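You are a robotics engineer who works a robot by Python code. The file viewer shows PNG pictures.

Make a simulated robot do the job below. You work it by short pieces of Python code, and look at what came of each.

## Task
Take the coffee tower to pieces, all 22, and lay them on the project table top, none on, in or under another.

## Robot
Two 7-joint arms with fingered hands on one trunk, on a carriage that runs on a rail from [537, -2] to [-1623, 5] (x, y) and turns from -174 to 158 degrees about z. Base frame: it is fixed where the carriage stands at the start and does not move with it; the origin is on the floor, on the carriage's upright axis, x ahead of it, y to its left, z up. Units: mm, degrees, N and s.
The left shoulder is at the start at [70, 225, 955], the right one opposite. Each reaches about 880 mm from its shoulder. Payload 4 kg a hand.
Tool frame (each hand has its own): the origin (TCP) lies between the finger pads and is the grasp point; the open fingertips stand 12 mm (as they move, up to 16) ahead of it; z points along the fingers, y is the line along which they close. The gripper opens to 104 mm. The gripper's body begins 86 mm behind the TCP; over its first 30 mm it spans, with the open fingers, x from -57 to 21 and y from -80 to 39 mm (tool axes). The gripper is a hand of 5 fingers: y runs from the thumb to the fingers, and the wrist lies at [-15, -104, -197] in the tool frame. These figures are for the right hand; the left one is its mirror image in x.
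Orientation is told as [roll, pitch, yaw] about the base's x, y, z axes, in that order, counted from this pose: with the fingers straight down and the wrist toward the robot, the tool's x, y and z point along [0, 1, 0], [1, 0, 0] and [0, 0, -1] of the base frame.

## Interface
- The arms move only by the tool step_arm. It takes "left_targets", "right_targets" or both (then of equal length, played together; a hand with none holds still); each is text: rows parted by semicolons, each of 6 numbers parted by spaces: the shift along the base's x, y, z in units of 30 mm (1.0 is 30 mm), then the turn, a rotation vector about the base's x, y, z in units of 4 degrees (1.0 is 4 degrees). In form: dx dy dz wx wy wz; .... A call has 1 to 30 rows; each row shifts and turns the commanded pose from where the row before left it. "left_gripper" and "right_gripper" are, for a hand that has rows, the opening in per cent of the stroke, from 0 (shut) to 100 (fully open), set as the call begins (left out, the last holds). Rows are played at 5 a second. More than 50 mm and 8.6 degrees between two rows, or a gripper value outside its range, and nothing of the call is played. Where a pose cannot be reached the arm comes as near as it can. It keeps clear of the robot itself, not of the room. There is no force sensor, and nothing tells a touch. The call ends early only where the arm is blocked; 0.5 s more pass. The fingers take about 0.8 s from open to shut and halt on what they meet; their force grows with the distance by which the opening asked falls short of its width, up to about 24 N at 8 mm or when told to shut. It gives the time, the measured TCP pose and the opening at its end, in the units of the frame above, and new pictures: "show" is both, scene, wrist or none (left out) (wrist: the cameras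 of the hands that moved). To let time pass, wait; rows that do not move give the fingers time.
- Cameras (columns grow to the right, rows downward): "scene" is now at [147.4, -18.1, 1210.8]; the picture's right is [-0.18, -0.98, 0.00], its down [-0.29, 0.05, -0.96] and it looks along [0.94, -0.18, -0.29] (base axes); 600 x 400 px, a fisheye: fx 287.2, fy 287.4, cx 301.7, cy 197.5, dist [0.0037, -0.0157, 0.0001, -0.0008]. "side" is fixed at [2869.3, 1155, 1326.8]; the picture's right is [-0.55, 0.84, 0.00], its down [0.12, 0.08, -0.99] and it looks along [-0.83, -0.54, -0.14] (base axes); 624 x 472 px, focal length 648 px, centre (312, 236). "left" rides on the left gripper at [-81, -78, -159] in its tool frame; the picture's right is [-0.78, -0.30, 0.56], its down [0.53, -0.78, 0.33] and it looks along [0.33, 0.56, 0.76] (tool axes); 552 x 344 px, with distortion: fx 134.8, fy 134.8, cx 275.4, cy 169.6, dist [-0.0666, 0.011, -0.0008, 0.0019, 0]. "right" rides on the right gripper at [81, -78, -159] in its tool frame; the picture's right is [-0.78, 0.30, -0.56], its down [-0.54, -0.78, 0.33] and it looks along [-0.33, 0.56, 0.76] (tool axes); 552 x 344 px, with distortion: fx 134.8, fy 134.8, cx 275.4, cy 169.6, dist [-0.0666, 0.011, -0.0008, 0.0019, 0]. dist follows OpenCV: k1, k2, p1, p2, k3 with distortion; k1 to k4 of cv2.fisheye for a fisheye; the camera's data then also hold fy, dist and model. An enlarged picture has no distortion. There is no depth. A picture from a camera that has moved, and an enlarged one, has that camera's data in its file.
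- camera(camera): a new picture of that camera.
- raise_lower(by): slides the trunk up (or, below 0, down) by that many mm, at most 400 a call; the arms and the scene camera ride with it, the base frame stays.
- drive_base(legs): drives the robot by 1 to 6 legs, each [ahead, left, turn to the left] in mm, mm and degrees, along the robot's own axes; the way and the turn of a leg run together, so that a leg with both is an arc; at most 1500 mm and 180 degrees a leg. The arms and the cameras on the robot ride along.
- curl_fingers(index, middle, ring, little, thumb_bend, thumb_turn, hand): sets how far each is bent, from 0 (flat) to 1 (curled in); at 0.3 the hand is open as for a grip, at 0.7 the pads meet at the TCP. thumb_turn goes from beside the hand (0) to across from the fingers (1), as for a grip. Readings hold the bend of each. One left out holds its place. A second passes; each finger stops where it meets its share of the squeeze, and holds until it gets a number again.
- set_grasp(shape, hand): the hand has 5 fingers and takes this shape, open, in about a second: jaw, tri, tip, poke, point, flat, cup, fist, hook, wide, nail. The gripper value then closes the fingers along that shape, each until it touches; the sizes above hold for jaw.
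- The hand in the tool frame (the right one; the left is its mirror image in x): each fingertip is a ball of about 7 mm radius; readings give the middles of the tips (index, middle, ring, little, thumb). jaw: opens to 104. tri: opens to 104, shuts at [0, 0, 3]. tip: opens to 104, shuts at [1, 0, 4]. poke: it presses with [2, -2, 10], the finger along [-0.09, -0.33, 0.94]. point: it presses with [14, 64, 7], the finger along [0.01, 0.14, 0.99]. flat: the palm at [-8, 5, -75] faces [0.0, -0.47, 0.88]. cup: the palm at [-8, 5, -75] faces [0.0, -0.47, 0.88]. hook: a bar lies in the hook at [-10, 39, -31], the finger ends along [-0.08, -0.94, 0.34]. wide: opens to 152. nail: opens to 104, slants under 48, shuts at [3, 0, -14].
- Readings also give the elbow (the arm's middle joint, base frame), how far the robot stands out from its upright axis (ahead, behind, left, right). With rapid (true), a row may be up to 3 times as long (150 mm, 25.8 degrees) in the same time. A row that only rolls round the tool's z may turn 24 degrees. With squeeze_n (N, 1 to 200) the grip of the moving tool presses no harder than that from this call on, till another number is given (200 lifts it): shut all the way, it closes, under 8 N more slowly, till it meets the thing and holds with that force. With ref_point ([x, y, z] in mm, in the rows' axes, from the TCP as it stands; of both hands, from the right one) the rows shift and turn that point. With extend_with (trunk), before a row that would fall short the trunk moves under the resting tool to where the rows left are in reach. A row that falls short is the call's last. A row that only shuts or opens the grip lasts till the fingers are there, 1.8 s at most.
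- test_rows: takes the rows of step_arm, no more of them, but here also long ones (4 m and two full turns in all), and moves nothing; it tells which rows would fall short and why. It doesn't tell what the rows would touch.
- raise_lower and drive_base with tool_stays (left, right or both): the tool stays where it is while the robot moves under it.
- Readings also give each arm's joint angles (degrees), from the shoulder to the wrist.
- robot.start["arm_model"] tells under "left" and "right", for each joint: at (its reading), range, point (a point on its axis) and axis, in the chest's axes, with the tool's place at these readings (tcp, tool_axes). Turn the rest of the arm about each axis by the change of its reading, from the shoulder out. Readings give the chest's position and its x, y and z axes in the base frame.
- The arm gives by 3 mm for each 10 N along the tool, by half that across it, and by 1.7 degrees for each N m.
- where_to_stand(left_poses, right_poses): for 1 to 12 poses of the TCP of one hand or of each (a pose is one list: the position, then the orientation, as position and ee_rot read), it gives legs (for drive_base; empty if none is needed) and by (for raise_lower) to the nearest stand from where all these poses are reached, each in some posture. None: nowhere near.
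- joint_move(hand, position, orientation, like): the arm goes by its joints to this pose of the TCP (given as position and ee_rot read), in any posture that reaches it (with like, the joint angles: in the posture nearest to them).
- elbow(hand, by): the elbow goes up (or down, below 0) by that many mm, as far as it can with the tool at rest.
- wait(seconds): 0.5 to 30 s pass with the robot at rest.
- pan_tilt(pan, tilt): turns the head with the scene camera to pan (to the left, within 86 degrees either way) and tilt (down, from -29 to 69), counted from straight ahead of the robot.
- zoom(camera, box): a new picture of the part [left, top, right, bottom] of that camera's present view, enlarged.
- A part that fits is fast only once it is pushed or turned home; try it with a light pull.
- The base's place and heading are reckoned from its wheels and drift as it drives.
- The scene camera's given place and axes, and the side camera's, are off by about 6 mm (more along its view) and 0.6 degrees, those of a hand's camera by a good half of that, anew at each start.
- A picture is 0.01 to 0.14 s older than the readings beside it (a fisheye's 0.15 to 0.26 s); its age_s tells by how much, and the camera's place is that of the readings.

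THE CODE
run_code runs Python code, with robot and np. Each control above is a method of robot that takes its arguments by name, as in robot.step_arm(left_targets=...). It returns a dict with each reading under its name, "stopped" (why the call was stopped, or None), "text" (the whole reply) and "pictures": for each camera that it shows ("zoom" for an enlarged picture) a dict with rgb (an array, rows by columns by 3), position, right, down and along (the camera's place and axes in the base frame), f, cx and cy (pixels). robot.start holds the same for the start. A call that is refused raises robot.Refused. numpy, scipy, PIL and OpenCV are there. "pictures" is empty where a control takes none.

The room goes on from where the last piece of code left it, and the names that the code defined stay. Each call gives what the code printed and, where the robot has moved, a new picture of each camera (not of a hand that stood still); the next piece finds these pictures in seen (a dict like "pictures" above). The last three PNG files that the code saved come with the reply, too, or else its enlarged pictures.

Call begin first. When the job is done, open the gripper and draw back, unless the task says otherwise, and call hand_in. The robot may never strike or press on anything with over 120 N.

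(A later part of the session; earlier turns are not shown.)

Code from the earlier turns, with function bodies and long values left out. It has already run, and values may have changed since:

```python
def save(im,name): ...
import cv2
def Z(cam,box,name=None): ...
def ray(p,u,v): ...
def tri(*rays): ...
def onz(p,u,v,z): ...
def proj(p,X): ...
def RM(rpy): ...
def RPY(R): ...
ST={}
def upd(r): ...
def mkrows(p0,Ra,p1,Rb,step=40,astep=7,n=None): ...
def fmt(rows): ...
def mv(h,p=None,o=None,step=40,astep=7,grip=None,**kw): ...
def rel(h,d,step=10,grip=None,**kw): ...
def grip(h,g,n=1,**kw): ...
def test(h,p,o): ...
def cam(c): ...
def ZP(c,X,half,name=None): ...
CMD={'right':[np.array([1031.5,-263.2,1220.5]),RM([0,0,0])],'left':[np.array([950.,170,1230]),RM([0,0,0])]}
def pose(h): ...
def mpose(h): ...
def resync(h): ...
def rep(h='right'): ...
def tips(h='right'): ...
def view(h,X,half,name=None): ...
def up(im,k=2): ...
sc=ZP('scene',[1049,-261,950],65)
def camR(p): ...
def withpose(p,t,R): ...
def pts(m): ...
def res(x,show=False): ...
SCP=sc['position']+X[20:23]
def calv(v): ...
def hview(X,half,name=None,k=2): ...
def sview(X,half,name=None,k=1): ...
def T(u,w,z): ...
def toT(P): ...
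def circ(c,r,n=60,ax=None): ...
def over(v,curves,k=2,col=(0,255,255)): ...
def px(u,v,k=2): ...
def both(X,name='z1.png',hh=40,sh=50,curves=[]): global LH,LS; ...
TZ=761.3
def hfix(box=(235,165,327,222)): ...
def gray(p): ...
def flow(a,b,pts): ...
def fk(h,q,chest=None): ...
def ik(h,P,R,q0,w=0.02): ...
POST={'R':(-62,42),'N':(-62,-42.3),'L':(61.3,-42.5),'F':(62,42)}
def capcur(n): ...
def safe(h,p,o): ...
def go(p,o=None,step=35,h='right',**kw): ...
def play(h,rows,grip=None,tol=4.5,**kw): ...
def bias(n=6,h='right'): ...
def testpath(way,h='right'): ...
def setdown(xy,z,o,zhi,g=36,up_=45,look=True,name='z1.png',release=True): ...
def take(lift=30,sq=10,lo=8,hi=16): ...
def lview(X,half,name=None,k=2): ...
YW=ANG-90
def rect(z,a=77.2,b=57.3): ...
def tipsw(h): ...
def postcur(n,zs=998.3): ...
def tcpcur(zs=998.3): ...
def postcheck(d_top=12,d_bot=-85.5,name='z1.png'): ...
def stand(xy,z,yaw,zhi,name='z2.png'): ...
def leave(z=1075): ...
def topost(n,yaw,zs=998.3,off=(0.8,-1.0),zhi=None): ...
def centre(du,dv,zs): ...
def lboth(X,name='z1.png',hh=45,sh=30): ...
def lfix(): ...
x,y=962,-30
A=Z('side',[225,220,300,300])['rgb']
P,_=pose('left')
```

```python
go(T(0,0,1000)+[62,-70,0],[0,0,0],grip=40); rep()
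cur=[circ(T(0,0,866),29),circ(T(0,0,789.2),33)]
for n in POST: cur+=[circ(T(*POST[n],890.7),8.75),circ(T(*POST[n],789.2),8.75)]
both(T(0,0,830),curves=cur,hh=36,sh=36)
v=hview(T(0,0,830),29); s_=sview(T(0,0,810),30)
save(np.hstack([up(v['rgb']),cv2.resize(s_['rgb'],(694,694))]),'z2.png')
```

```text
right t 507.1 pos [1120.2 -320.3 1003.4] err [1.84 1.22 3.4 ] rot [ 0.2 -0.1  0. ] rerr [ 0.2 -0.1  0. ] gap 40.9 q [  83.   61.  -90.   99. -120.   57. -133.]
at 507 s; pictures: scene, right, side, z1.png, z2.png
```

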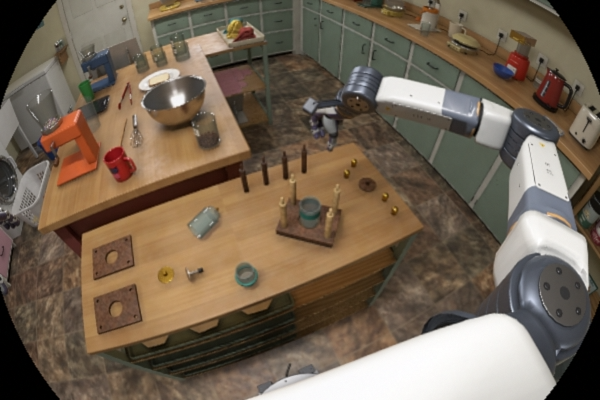

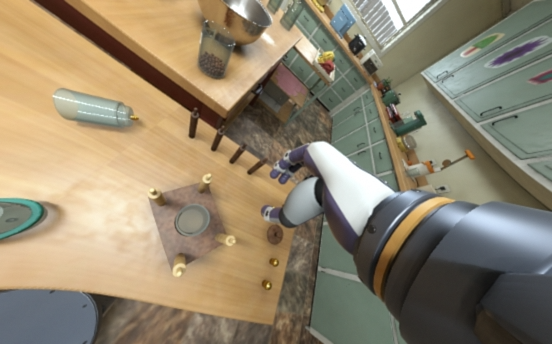

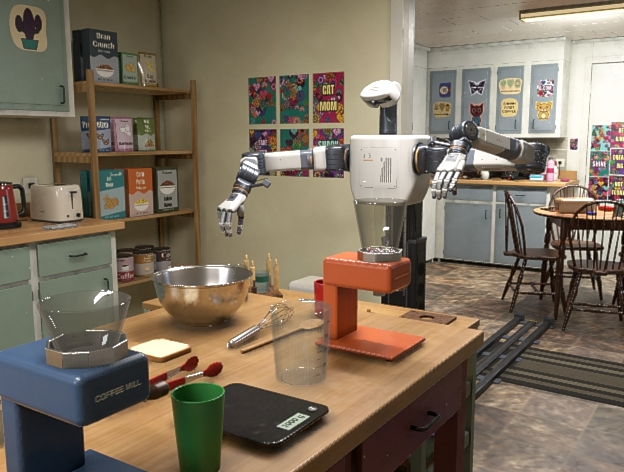

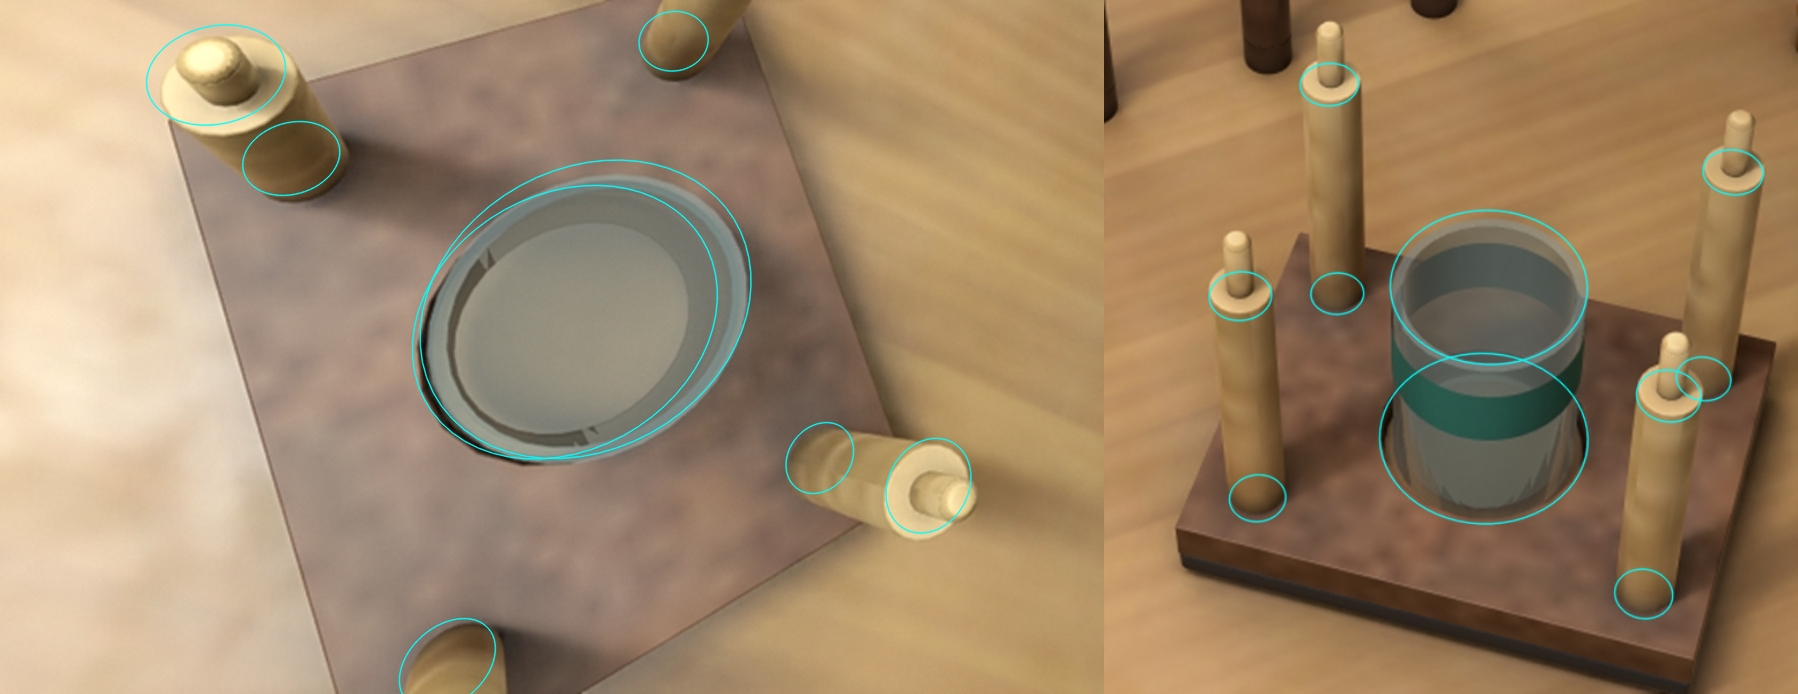

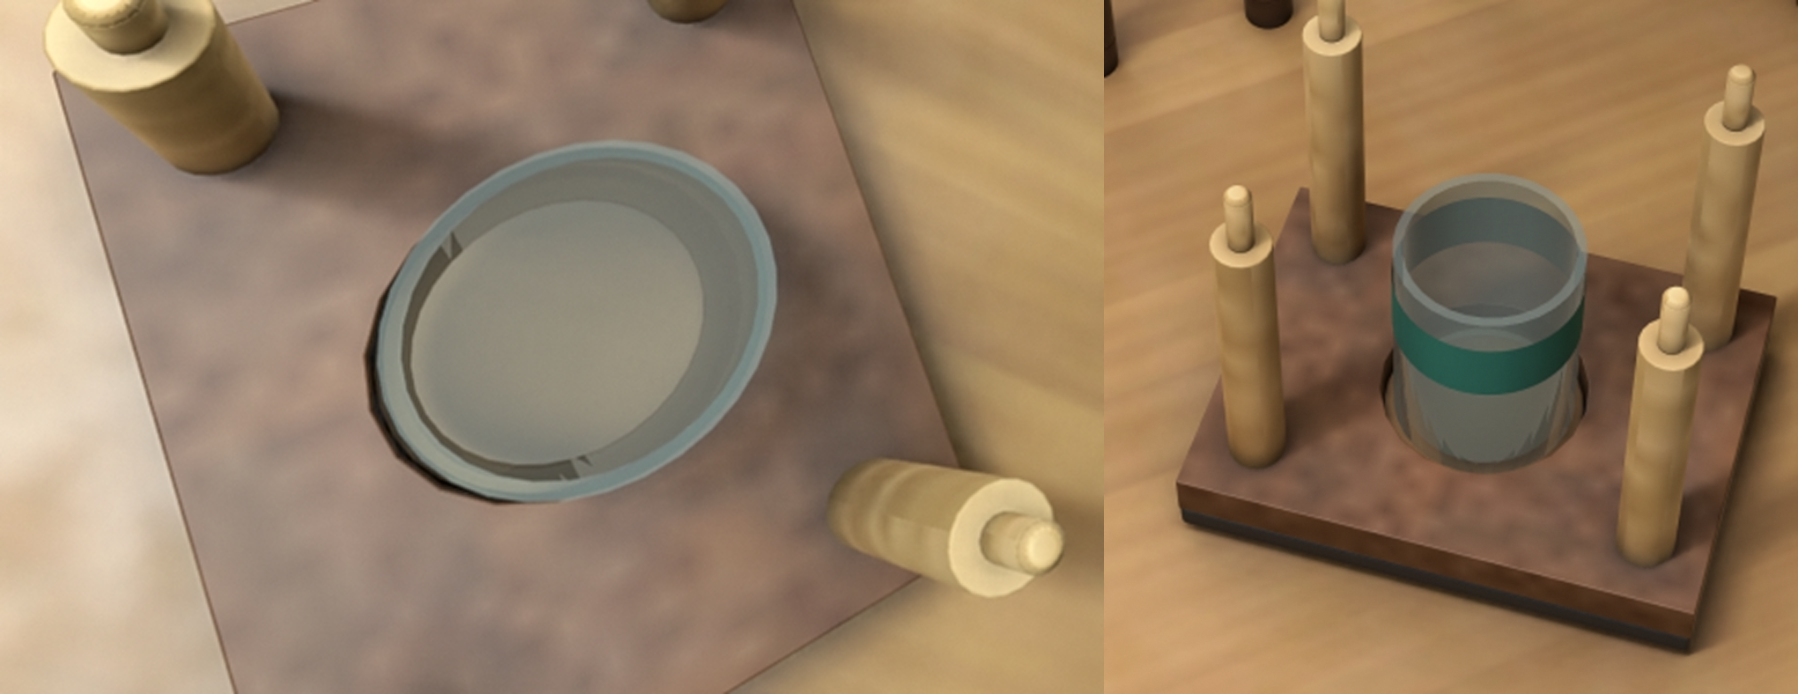

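```python
print(bias(8))
go(T(0,0,960),[0,0,-30],grip=74); go(T(0,0,900),step=15); mv('right',T(0,0,857),step=7); rep()
P,R=pose('right')
both(T(0,0,860),curves=[circ([P[0],P[1],864],28.5)],hh=50,sh=45)
Z('side',[225,235,300,300],'z2.png')
```

```text
(array([0.03, 0.03, 2.17]), array([ 0.11, -0.27,  0.15]))
right t 511.6 pos [1056.6 -253.1  859.2] err [ 0.24 -1.58  2.2 ] rot [  0.3  -0.4 -29.9] rerr [ 0.06 -0.5   0.1 ] gap 76.9 q [  67.   48.  -96.  105. -150.   76.  -79.]
at 512 s; pictures: scene, right, side, z1.png, z2.png
```

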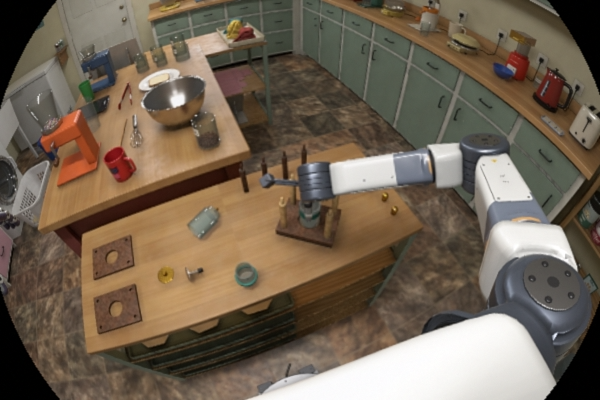

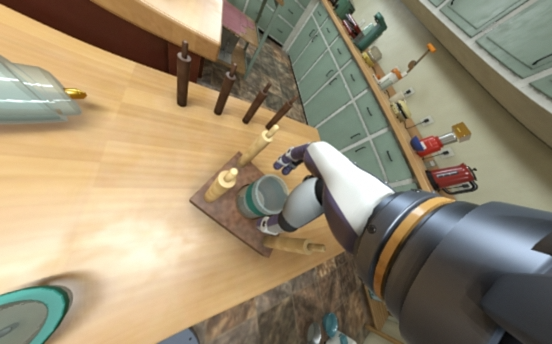

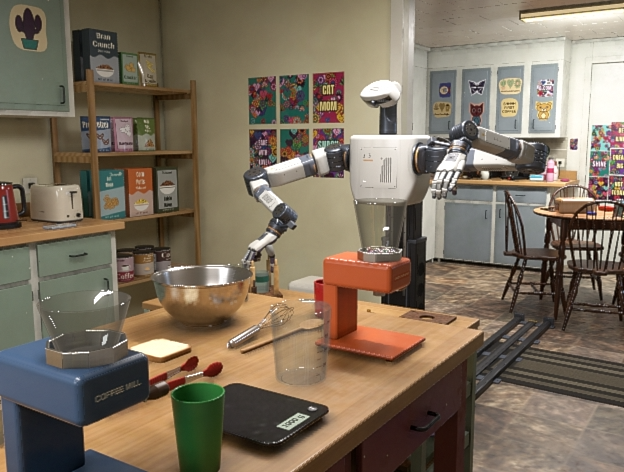

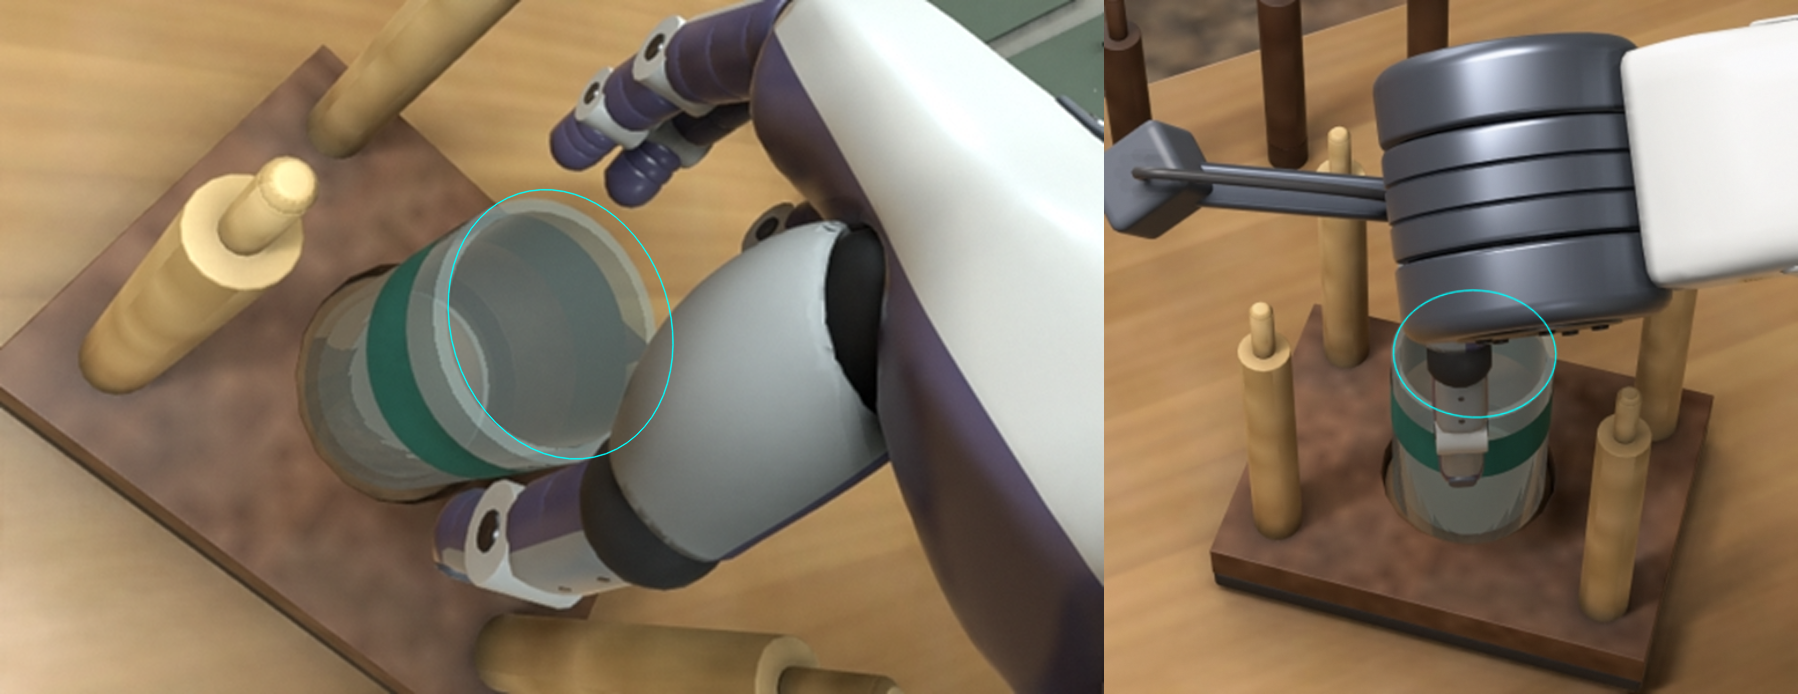

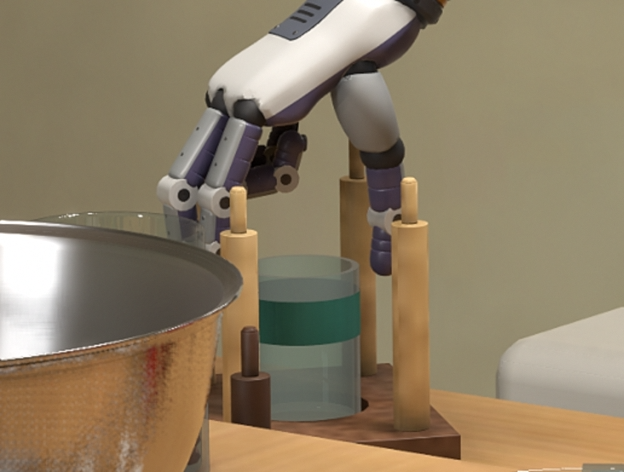

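```python
CMD['right'][0][2]+=2.0
mv('right',T(0,0,852)+[-0.8,0.5,0],step=3)
grip('right',0,2,squeeze_n=16); rep(); tips()
rel('right',[0,0,8],step=2); rel('right',[0,0,32],step=5); rep(); tips()
both(T(0,0,830),hh=45,sh=45)
Z('side',[225,235,300,300],'z2.png')
```

```text
right t 514.3 pos [1055.6 -251.5  852. ] err [ 0.04 -0.48  0.  ] rot [  0.3  -0.4 -29.9] rerr [ 0.06 -0.5   0.1 ] gap 49.8 q [  66.   48.  -96.  105. -151.   76.  -78.]
   tri 49.8 [[8.7, 31.6, 4.8], [-9.5, 32.5, 3.8], [-24.6, -6.9, -59.3], [-36.2, -8.1, -64.2], [0.0, -33.2, 3.2]] [0.5, 0.51, 0.97, 0.99, 0.5, 1.0]
right t 517.4 pos [1057.3 -251.4  891.3] err [ 1.74 -0.38 -0.7 ] rot [  0.3  -0.4 -29.9] rerr [ 0.06 -0.5   0.1 ] gap 48.3 q [  70.   50.  -95.  108. -147.   79.  -80.]
   tri 48.3 [[8.7, 31.6, 4.8], [-9.5, 32.5, 3.8], [-24.6, -3.9, -65.9], [-37.0, -5.8, -69.8], [1.4, -33.2, 2.7]] [0.51, 0.51, 1.0, 1.0, 0.54, 1.0]
at 517 s; pictures: scene, right, side, z1.png, z2.png
```

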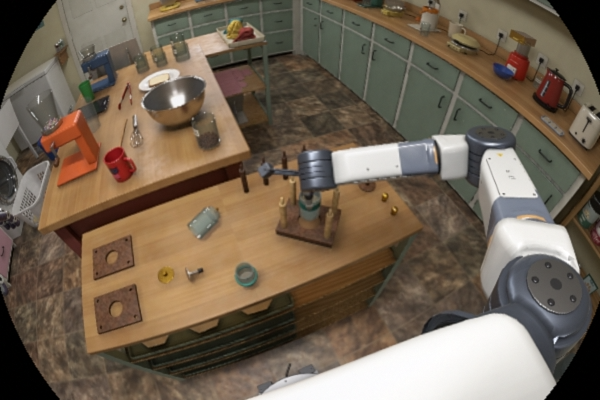

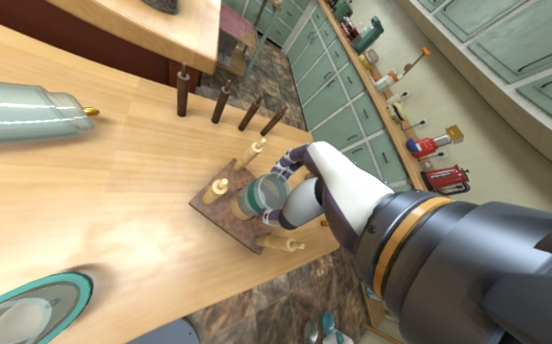

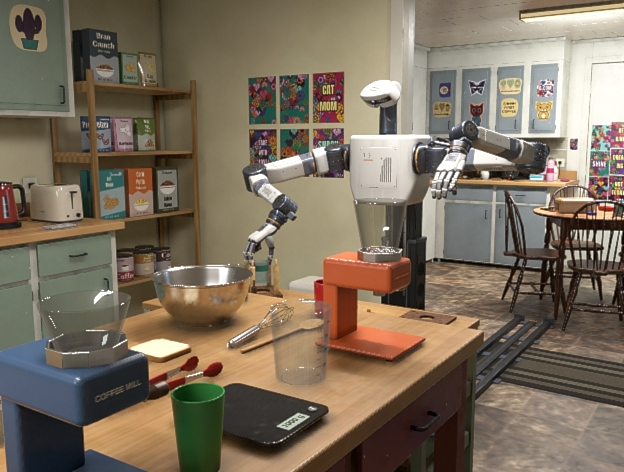

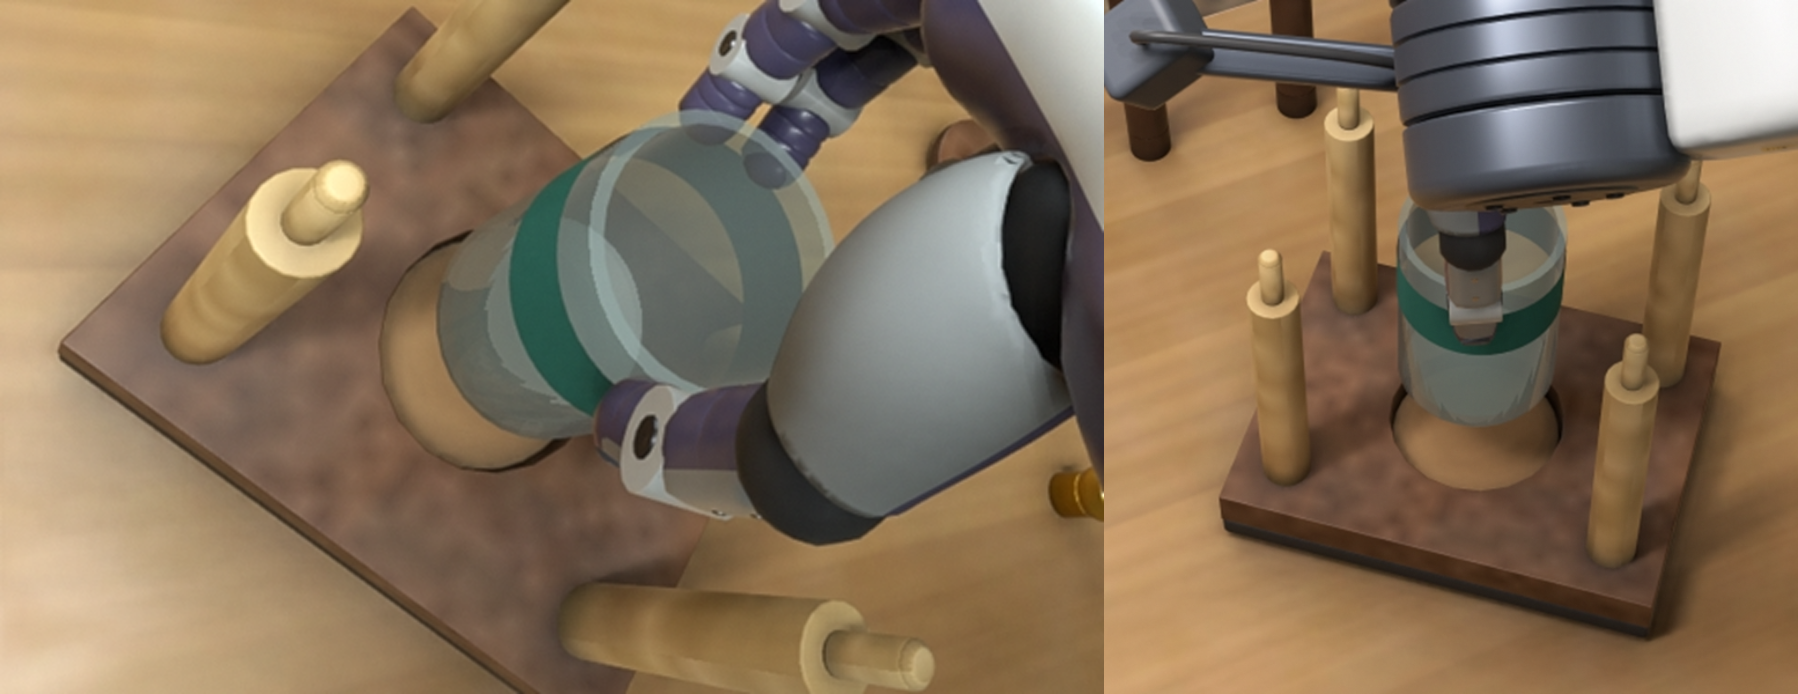

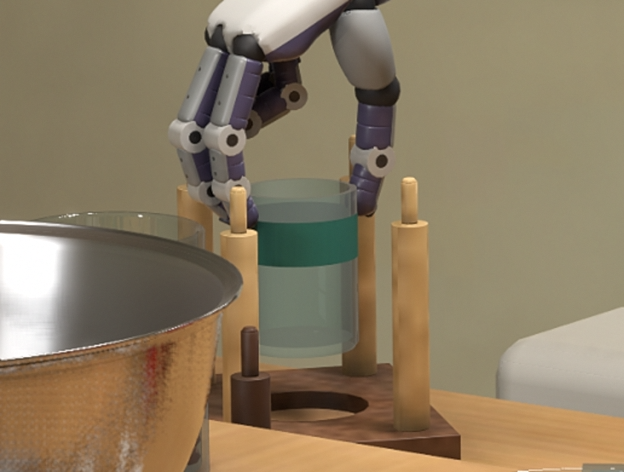

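```python
P,R=pose('right')
go([P[0],P[1],1005],step=15); x,y=1085,-50
go([x,y,1005],[0,0,10],step=25); go([x,y,860],step=20); mv('right',[x,y,843],step=5); rep()
P,R=pose('right')
for i in range(8):
    rel('right',[0,0,-1.5]); e=mpose('right')[0][2]-CMD['right'][0][2]; print(CMD['right'][0][2].round(1),ST['right_position'],round(e,1),ST['right_finger_gap'])
    if i==0: e0=e
    if e-e0>2.2: break
both([x,y,800],curves=[circ([x,y,TZ],28)],hh=45,sh=45)
```

```text
right t 525.0 pos [1086.8  -49.7  843. ] err [1.8 0.3 0. ] rot [ 0.1 -0.1 10.1] rerr [ 0.12 -0.08  0.1 ] gap 48.2 q [  67.   27.  -97.   92. -149.   59. -105.]
841.5 [1086.8, -49.6, 841.0] -0.5 48.2
840.0 [1085.1, -49.4, 840.6] 0.6 48.2
838.5 [1085.8, -50.5, 839.5] 1.0 48.2
837.0 [1086.1, -50.7, 837.9] 0.9 47.5
835.5 [1085.3, -51.2, 837.5] 2.0 47.8
at 527 s; pictures: scene, right, side, z1.png
```

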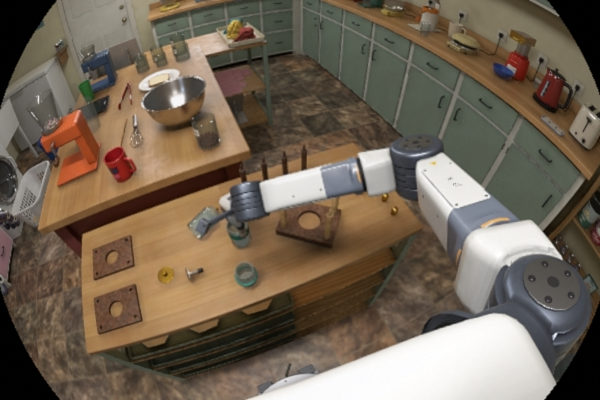

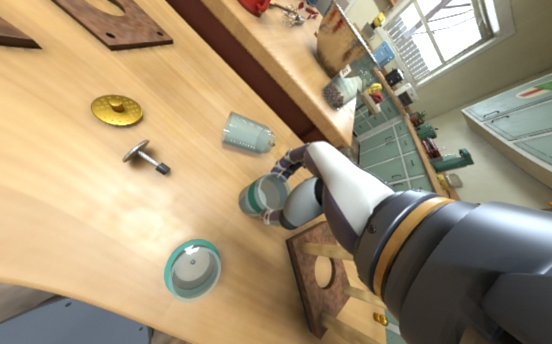

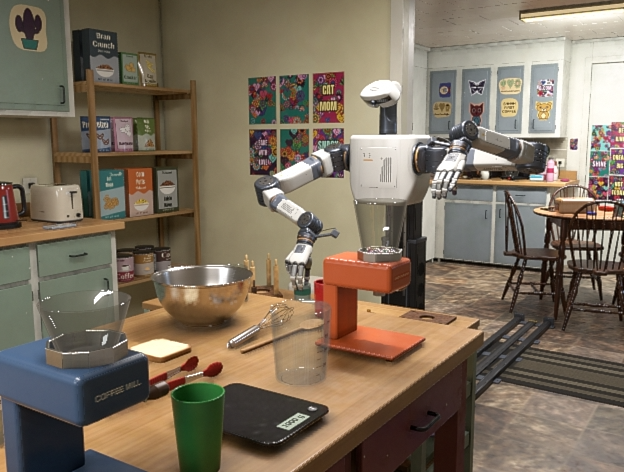

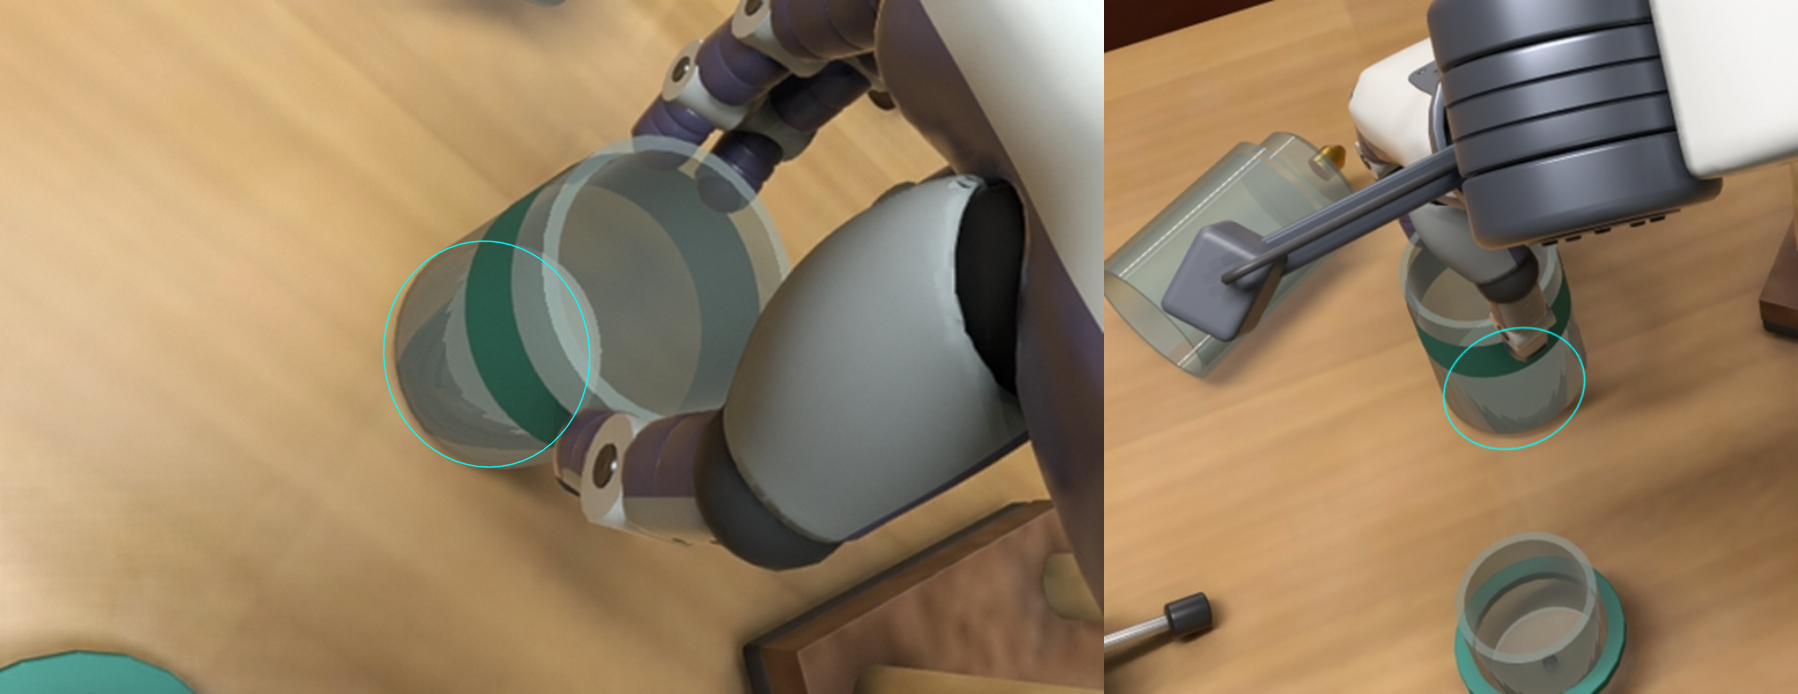

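```python
def touchdown(feat,nmax=8,dz=1.5,h='right',half=29):
    p=cam(h); u,v=proj(p,feat)[0]; H_,W_=p['rgb'].shape[:2]; hw=half*W_/H_
    u=np.clip(u,hw,W_-hw); v=np.clip(v,half,H_-half); box=[u-hw,v-half,u+hw,v+half]
    def nrm(z):
        g=gray(z).astype(np.float32); g=cv2.GaussianBlur(g,(0,0),1.2)-cv2.GaussianBlur(g,(0,0),8); return g/g.std()
    z0=Z(h,box); a=proj(z0,feat)[0]; exp=proj(z0,np.array(feat)+[0,0,dz])[0]-a
    cu,cv_=int(np.clip(a[0],90,462)),int(np.clip(a[1],90,257))
    g0=nrm(z0); out=[]
    for i in range(nmax):
        rel(h,[0,0,-dz]); g1=nrm(Z(h,box))
        m=cv2.matchTemplate(g1[cv_-85:cv_+85,cu-85:cu+85],g0[cv_-70:cv_+70,cu-70:cu+70],cv2.TM_CCOEFF_NORMED)
        m=cv2.resize(m,None,fx=8,fy=8,interpolation=cv2.INTER_CUBIC); j,k=np.unravel_index(m.argmax(),m.shape)
        s=(np.array([k,j])+0.5)/8-0.5-15; fr=s@exp/(exp@exp); g0=g1
        print(' z',CMD[h][0][2].round(1),'read',ST[h+'_position'][2],'moved',round(fr,2),'gap',ST[h+'_finger_gap'])
        if fr<0.55: return True
    return False
print(touchdown([965,-30,785],6))
both([x,y,800],curves=[circ([x,y,TZ],28)],hh=45,sh=45)
```

```text
z 834.0 read 835.4 moved 0.71 gap 47.8
 z 832.5 read 834.2 moved 0.45 gap 47.8
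True
at 529 s; pictures: scene, side, z1.png
```

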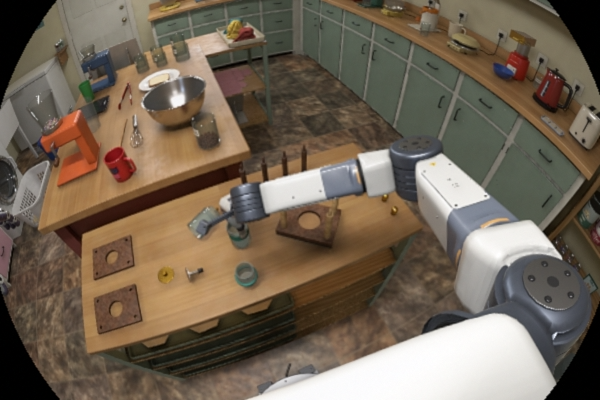

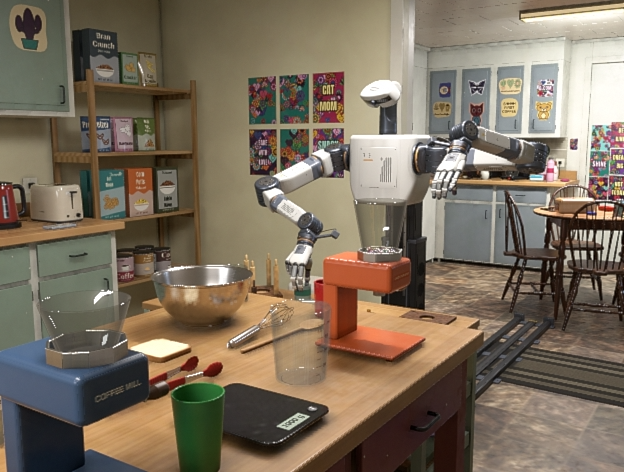

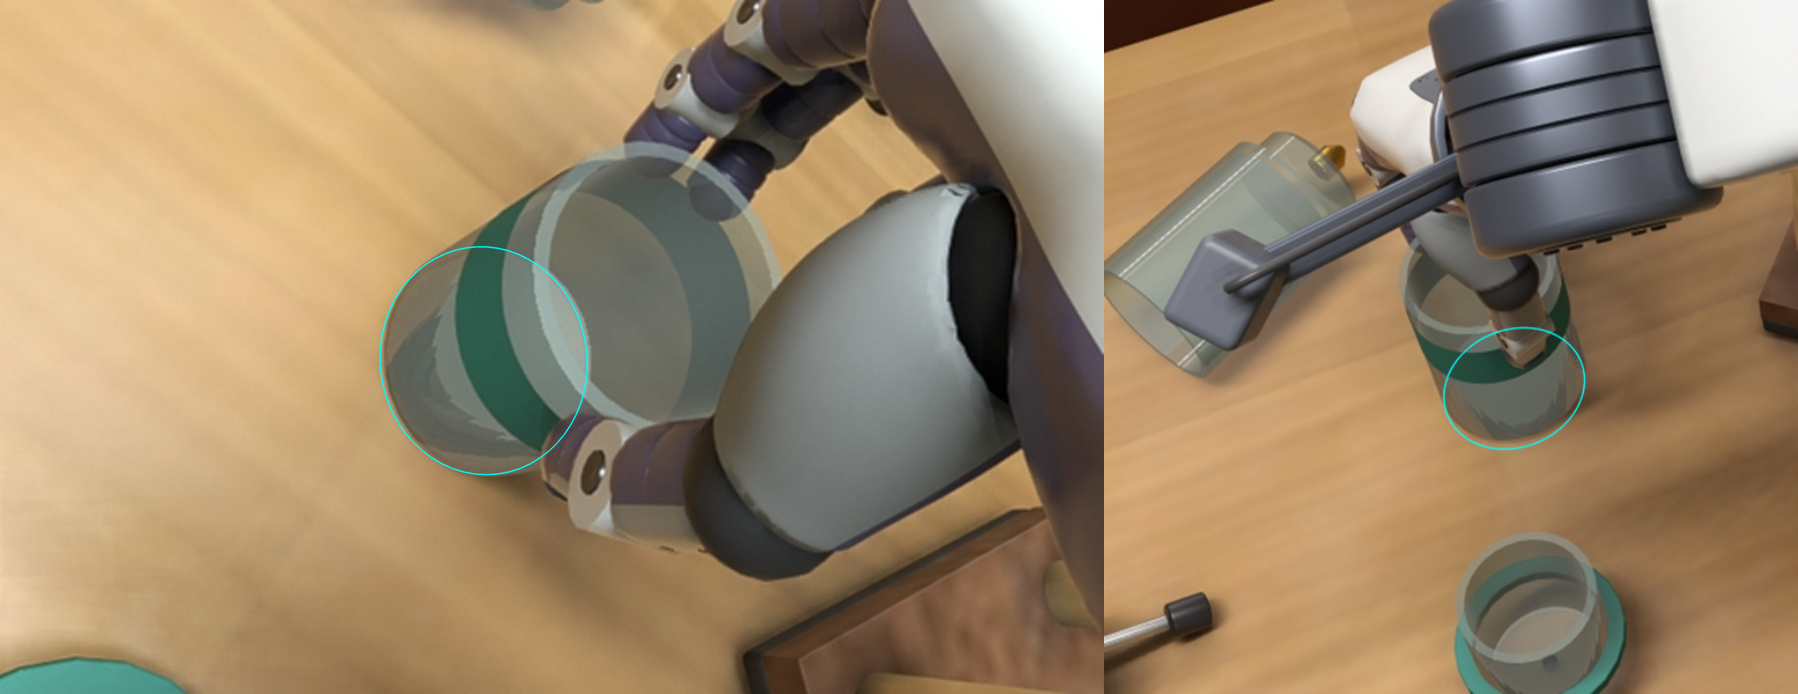

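```python
rel('right',[0,0,0.7]); grip('right',58,2); grip('right',74,1); rel('right',[0,0,40],step=8); go([x,y,970],step=25)
go(T(0,0,950)+[70,-75,0],[0,0,0],grip=40); rep()
cur=[circ(T(0,0,789.2),32.5),circ(T(0,0,779),30),rect(789.2,81.2,61.3)]
both(T(0,0,785),curves=[],hh=29,sh=30)
save(np.hstack([over(LH,cur),cv2.resize(over(LS,cur,1),(694,694))]),'z2.png')
```

```text
right t 536.0 pos [1126.9 -326.   950.7] err [0.54 0.52 0.7 ] rot [0.3 0.  0.3] rerr [0.3 0.  0.3] gap 41.0 q [  79.   60.  -93.   95. -124.   50. -132.]
at 536 s; pictures: scene, right, side, z1.png, z2.png
```

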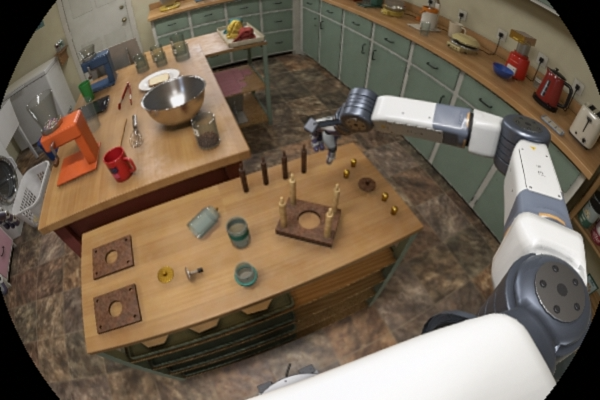

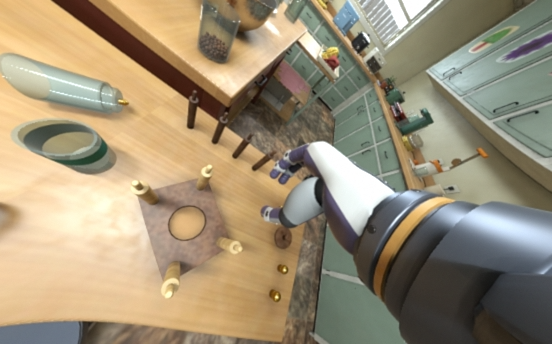

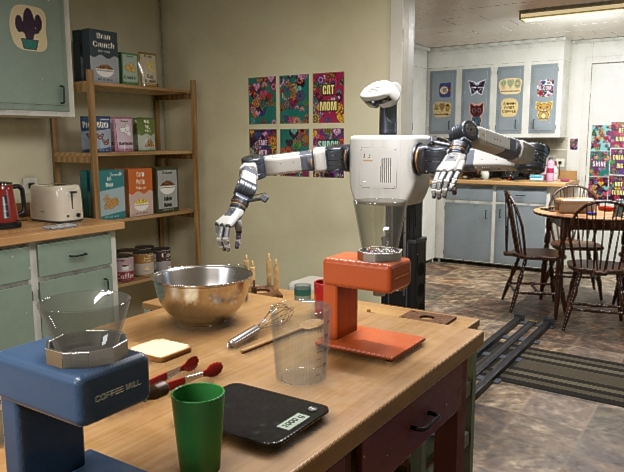

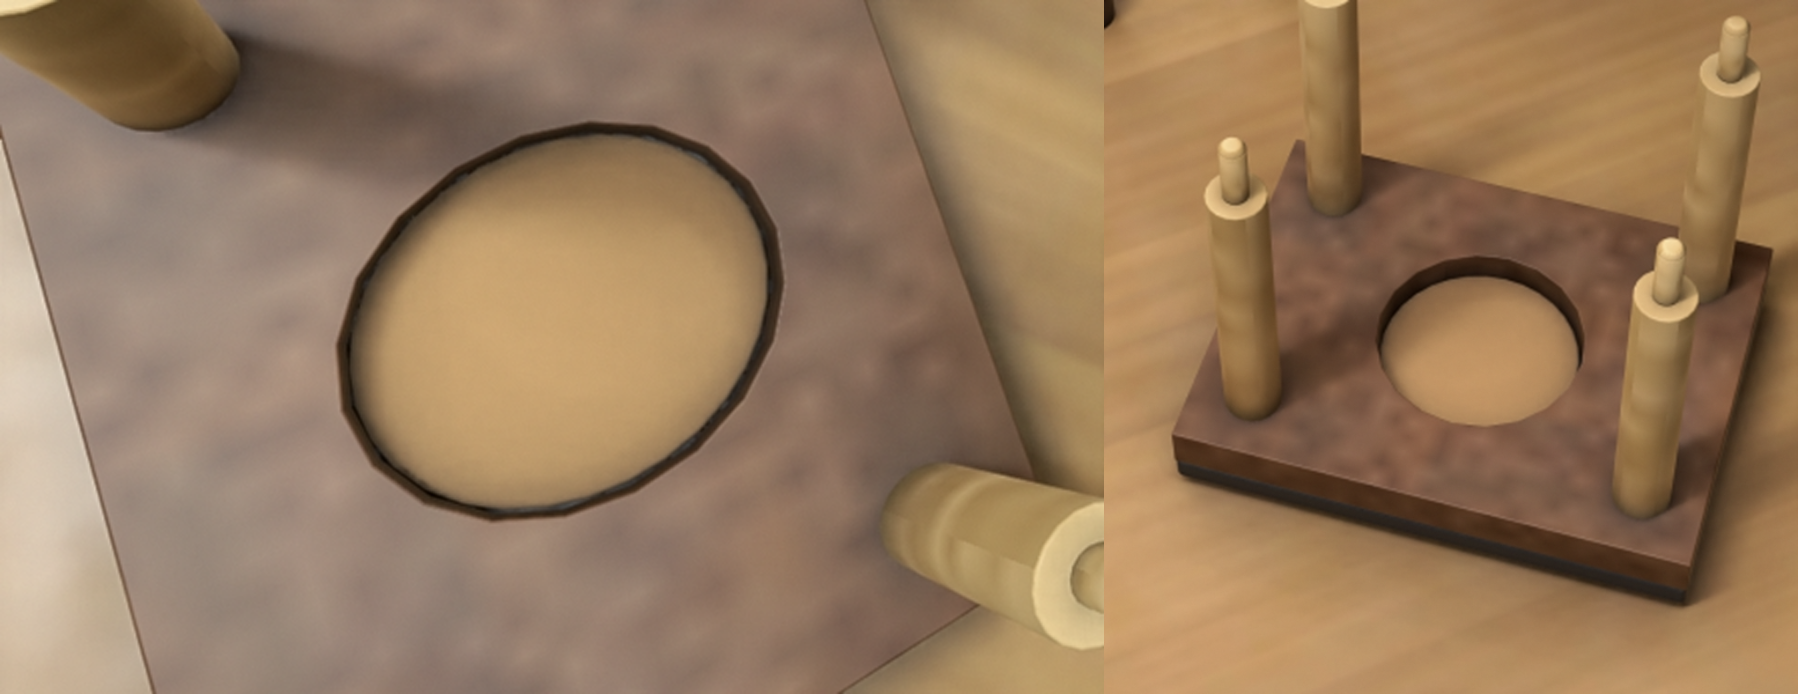

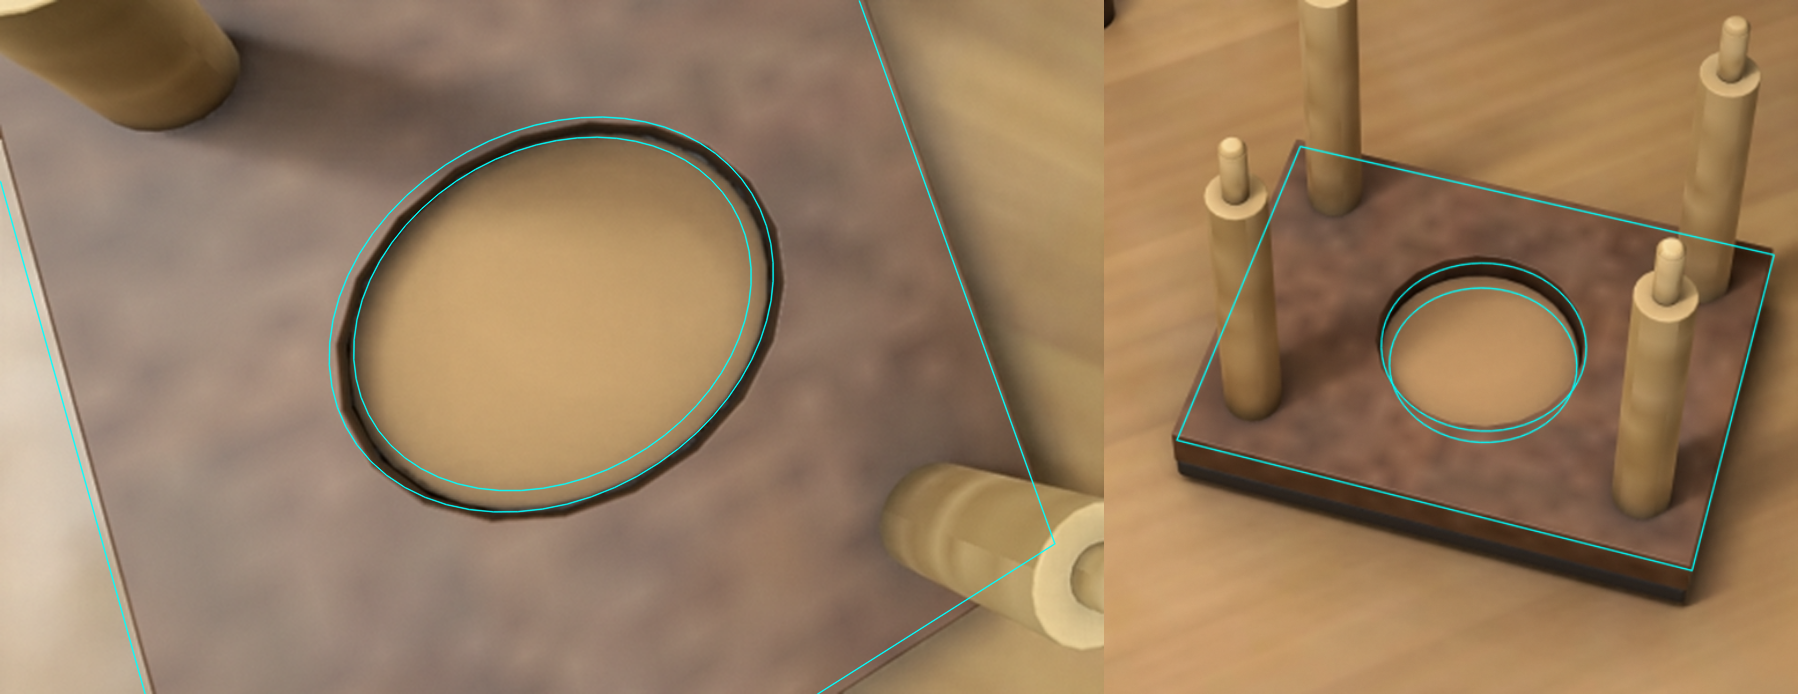

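```python
OP=[80,0,-35]; zt=RM(OP)[:,2]
for n,slot,yaw in [('N',(995,-405),0),('R',(945,-400),0),('L',(990,200),20),('F',(950,150),20)]:
    G=T(*POST[n],852)-4*zt
    print(n,testpath([([1000,-400,960],[40,0,-20]),(G-70*zt+[0,0,70],OP),(G-60*zt,None),(G,None),(G+[0,0,130],None),([slot[0],slot[1],980],[-10,0,yaw]),([slot[0],slot[1],765],None)])[:220])
G=T(*POST['N'],852)-4*zt
q,e=ik('right',G,RM(OP),np.array([60,70,-90,110,-120,20,-80.])); print('    ',q.round(),e.round(1),fk('right',q)[2][[3,5]].round().tolist())
```

```text
N right hand would fall short: row 10, 12, 13, 14, 15 (row 10: joint 7 at its end (1 is at the shoulder); short by 32.0 mm and 23.0 degrees; another posture of the arm reaches the last pose; with extend_with the robot look
R right hand would fall short: row 5, 6, 7 (row 5: joint 7 at its end (1 is at the shoulder); short by 48.0 mm and 1.0 degrees; another posture of the arm reaches the last pose; with extend_with the robot looks for a place
L right hand would fall short: row 10, 11, 12, 13, 14, 15, 16 (row 10: the arm would meet the robot's body; short by 25.0 mm and 7.0 degrees; another posture of the arm reaches the last pose; with extend_with the robot loo
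F right hand would fall short: row 11, 12 (row 11: joint 5 at its end (1 is at the shoulder); short by 61.0 mm and 15.0 degrees; another posture of the arm reaches the last pose; with extend_with the robot looks for a plac
     [  26.   66.  -86.   98.  -87.  -49. -127.] 0.0 [[643.0, -529.0, 1116.0], [783.0, -375.0, 872.0]]
at 536 s; pictures: scene, side
```

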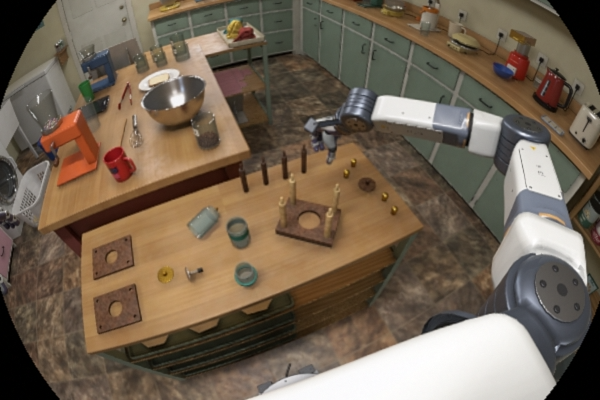

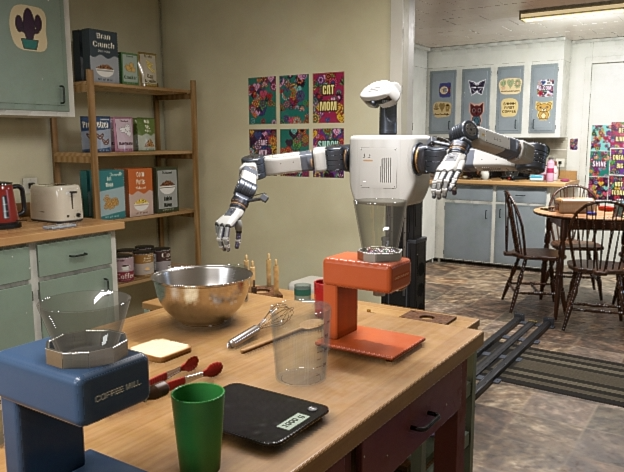

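```python
go([1100,-360,1100]); go([1020,-450,1150],[0,-20,0]); rep()
q=np.array(ST['right_joint angles']); like=q.copy(); like[4]+=180; like[5]*=-1; like[6]+=180
r=upd(robot.joint_move(hand='right',position=[1020,-450,1150],orientation=[0,-20,0],like=[float(v) for v in like])); print(r['stopped']); rep()
ch0=np.array(ST['chest position'])
r=upd(robot.raise_lower(by=-120)); print(ch0,ST['chest position'])
for h in ('left','right'): CMD[h][0][2]-=120
rep(); rep('left')
SCP=SCP-[0,0,120]; sc['position']=sc['position']-[0,0,120]
fk.__defaults__=(np.array([503.5,-1.3,1135.5]),)
both(T(0,0,830),curves=[rect(789.2,81.2,61.3)]+[circ(T(*POST[n],890.7),8.75) for n in POST],hh=40,sh=45)
for n,slot,yaw in [('N',(995,-405),0),('R',(945,-400),0),('L',(990,200),20),('F',(950,150),20)]:
    G=T(*POST[n],852)-4*zt
    print(n,testpath([([1000,-400,960],[40,0,-20]),(G-70*zt+[0,0,70],OP),(G-60*zt,None),(G,None),(G+[0,0,130],None),([slot[0],slot[1],980],[-10,0,yaw]),([slot[0],slot[1],765],None)])[:220])
```

```text
right t 538.9 pos [1021.5 -452.4 1151. ] err [ 1.5 -2.4  1. ] rot [  0.1 -20.1   0.2] rerr [ 0.09 -0.1   0.23] gap 41.0 q [  90.   97.  -81.  118. -111.   45. -149.]
None
right t 543.4 pos [1019.1 -449.3 1151. ] err [-0.9  0.7  1. ] rot [ -0.1 -19.9  -0.1] rerr [-0.09  0.1  -0.13] gap 41.0 q [ 87.  97. -79. 119.  68. -46.  32.]
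[ 503.2   -1.6 1253.7] [503.9, -0.9, 1135.8]
right t 545.5 pos [1020.7 -449.1 1030. ] err [ 0.7  0.9 -0. ] rot [ -0.3 -19.9   0. ] rerr [-0.28  0.1  -0.1 ] gap 41.0 q [ 86.  96. -78. 119.  67. -45.  32.]
left t 545.5 pos [ 960.2  403.4 1029.4] err [ 0.2  3.4 -0.6] rot [ 0.2  0.1 -0.1] rerr [ 0.2  0.1 -0.1] gap 137.8 q [ 82.  92. -64. 122.  80. -73.  32.]
N right hand would fall short: row 12, 13, 14, 15 (row 12: joint 2, 5 at its end (1 is at the shoulder); short by 26.0 mm and 20.0 degrees; another posture of the arm reaches the last pose; with extend_with the robot looks
R right hand would fall short: row 12, 13, 14, 15 (row 12: joint 2, 5 at its end (1 is at the shoulder); short by 21.0 mm and 18.0 degrees; another posture of the arm reaches the last pose; with extend_with the robot looks
L right hand would fall short: row 5, 6, 7, 10, 11, 12, 13, 14, 15, 16 (row 5: joint 1 at its end (1 is at the shoulder); short by 36.0 mm and 0.0 degrees; another posture of the arm reaches the last pose; with extend_with
F every row is in reach
at 545 s; pictures: scene, right, left, side, z1.png
```

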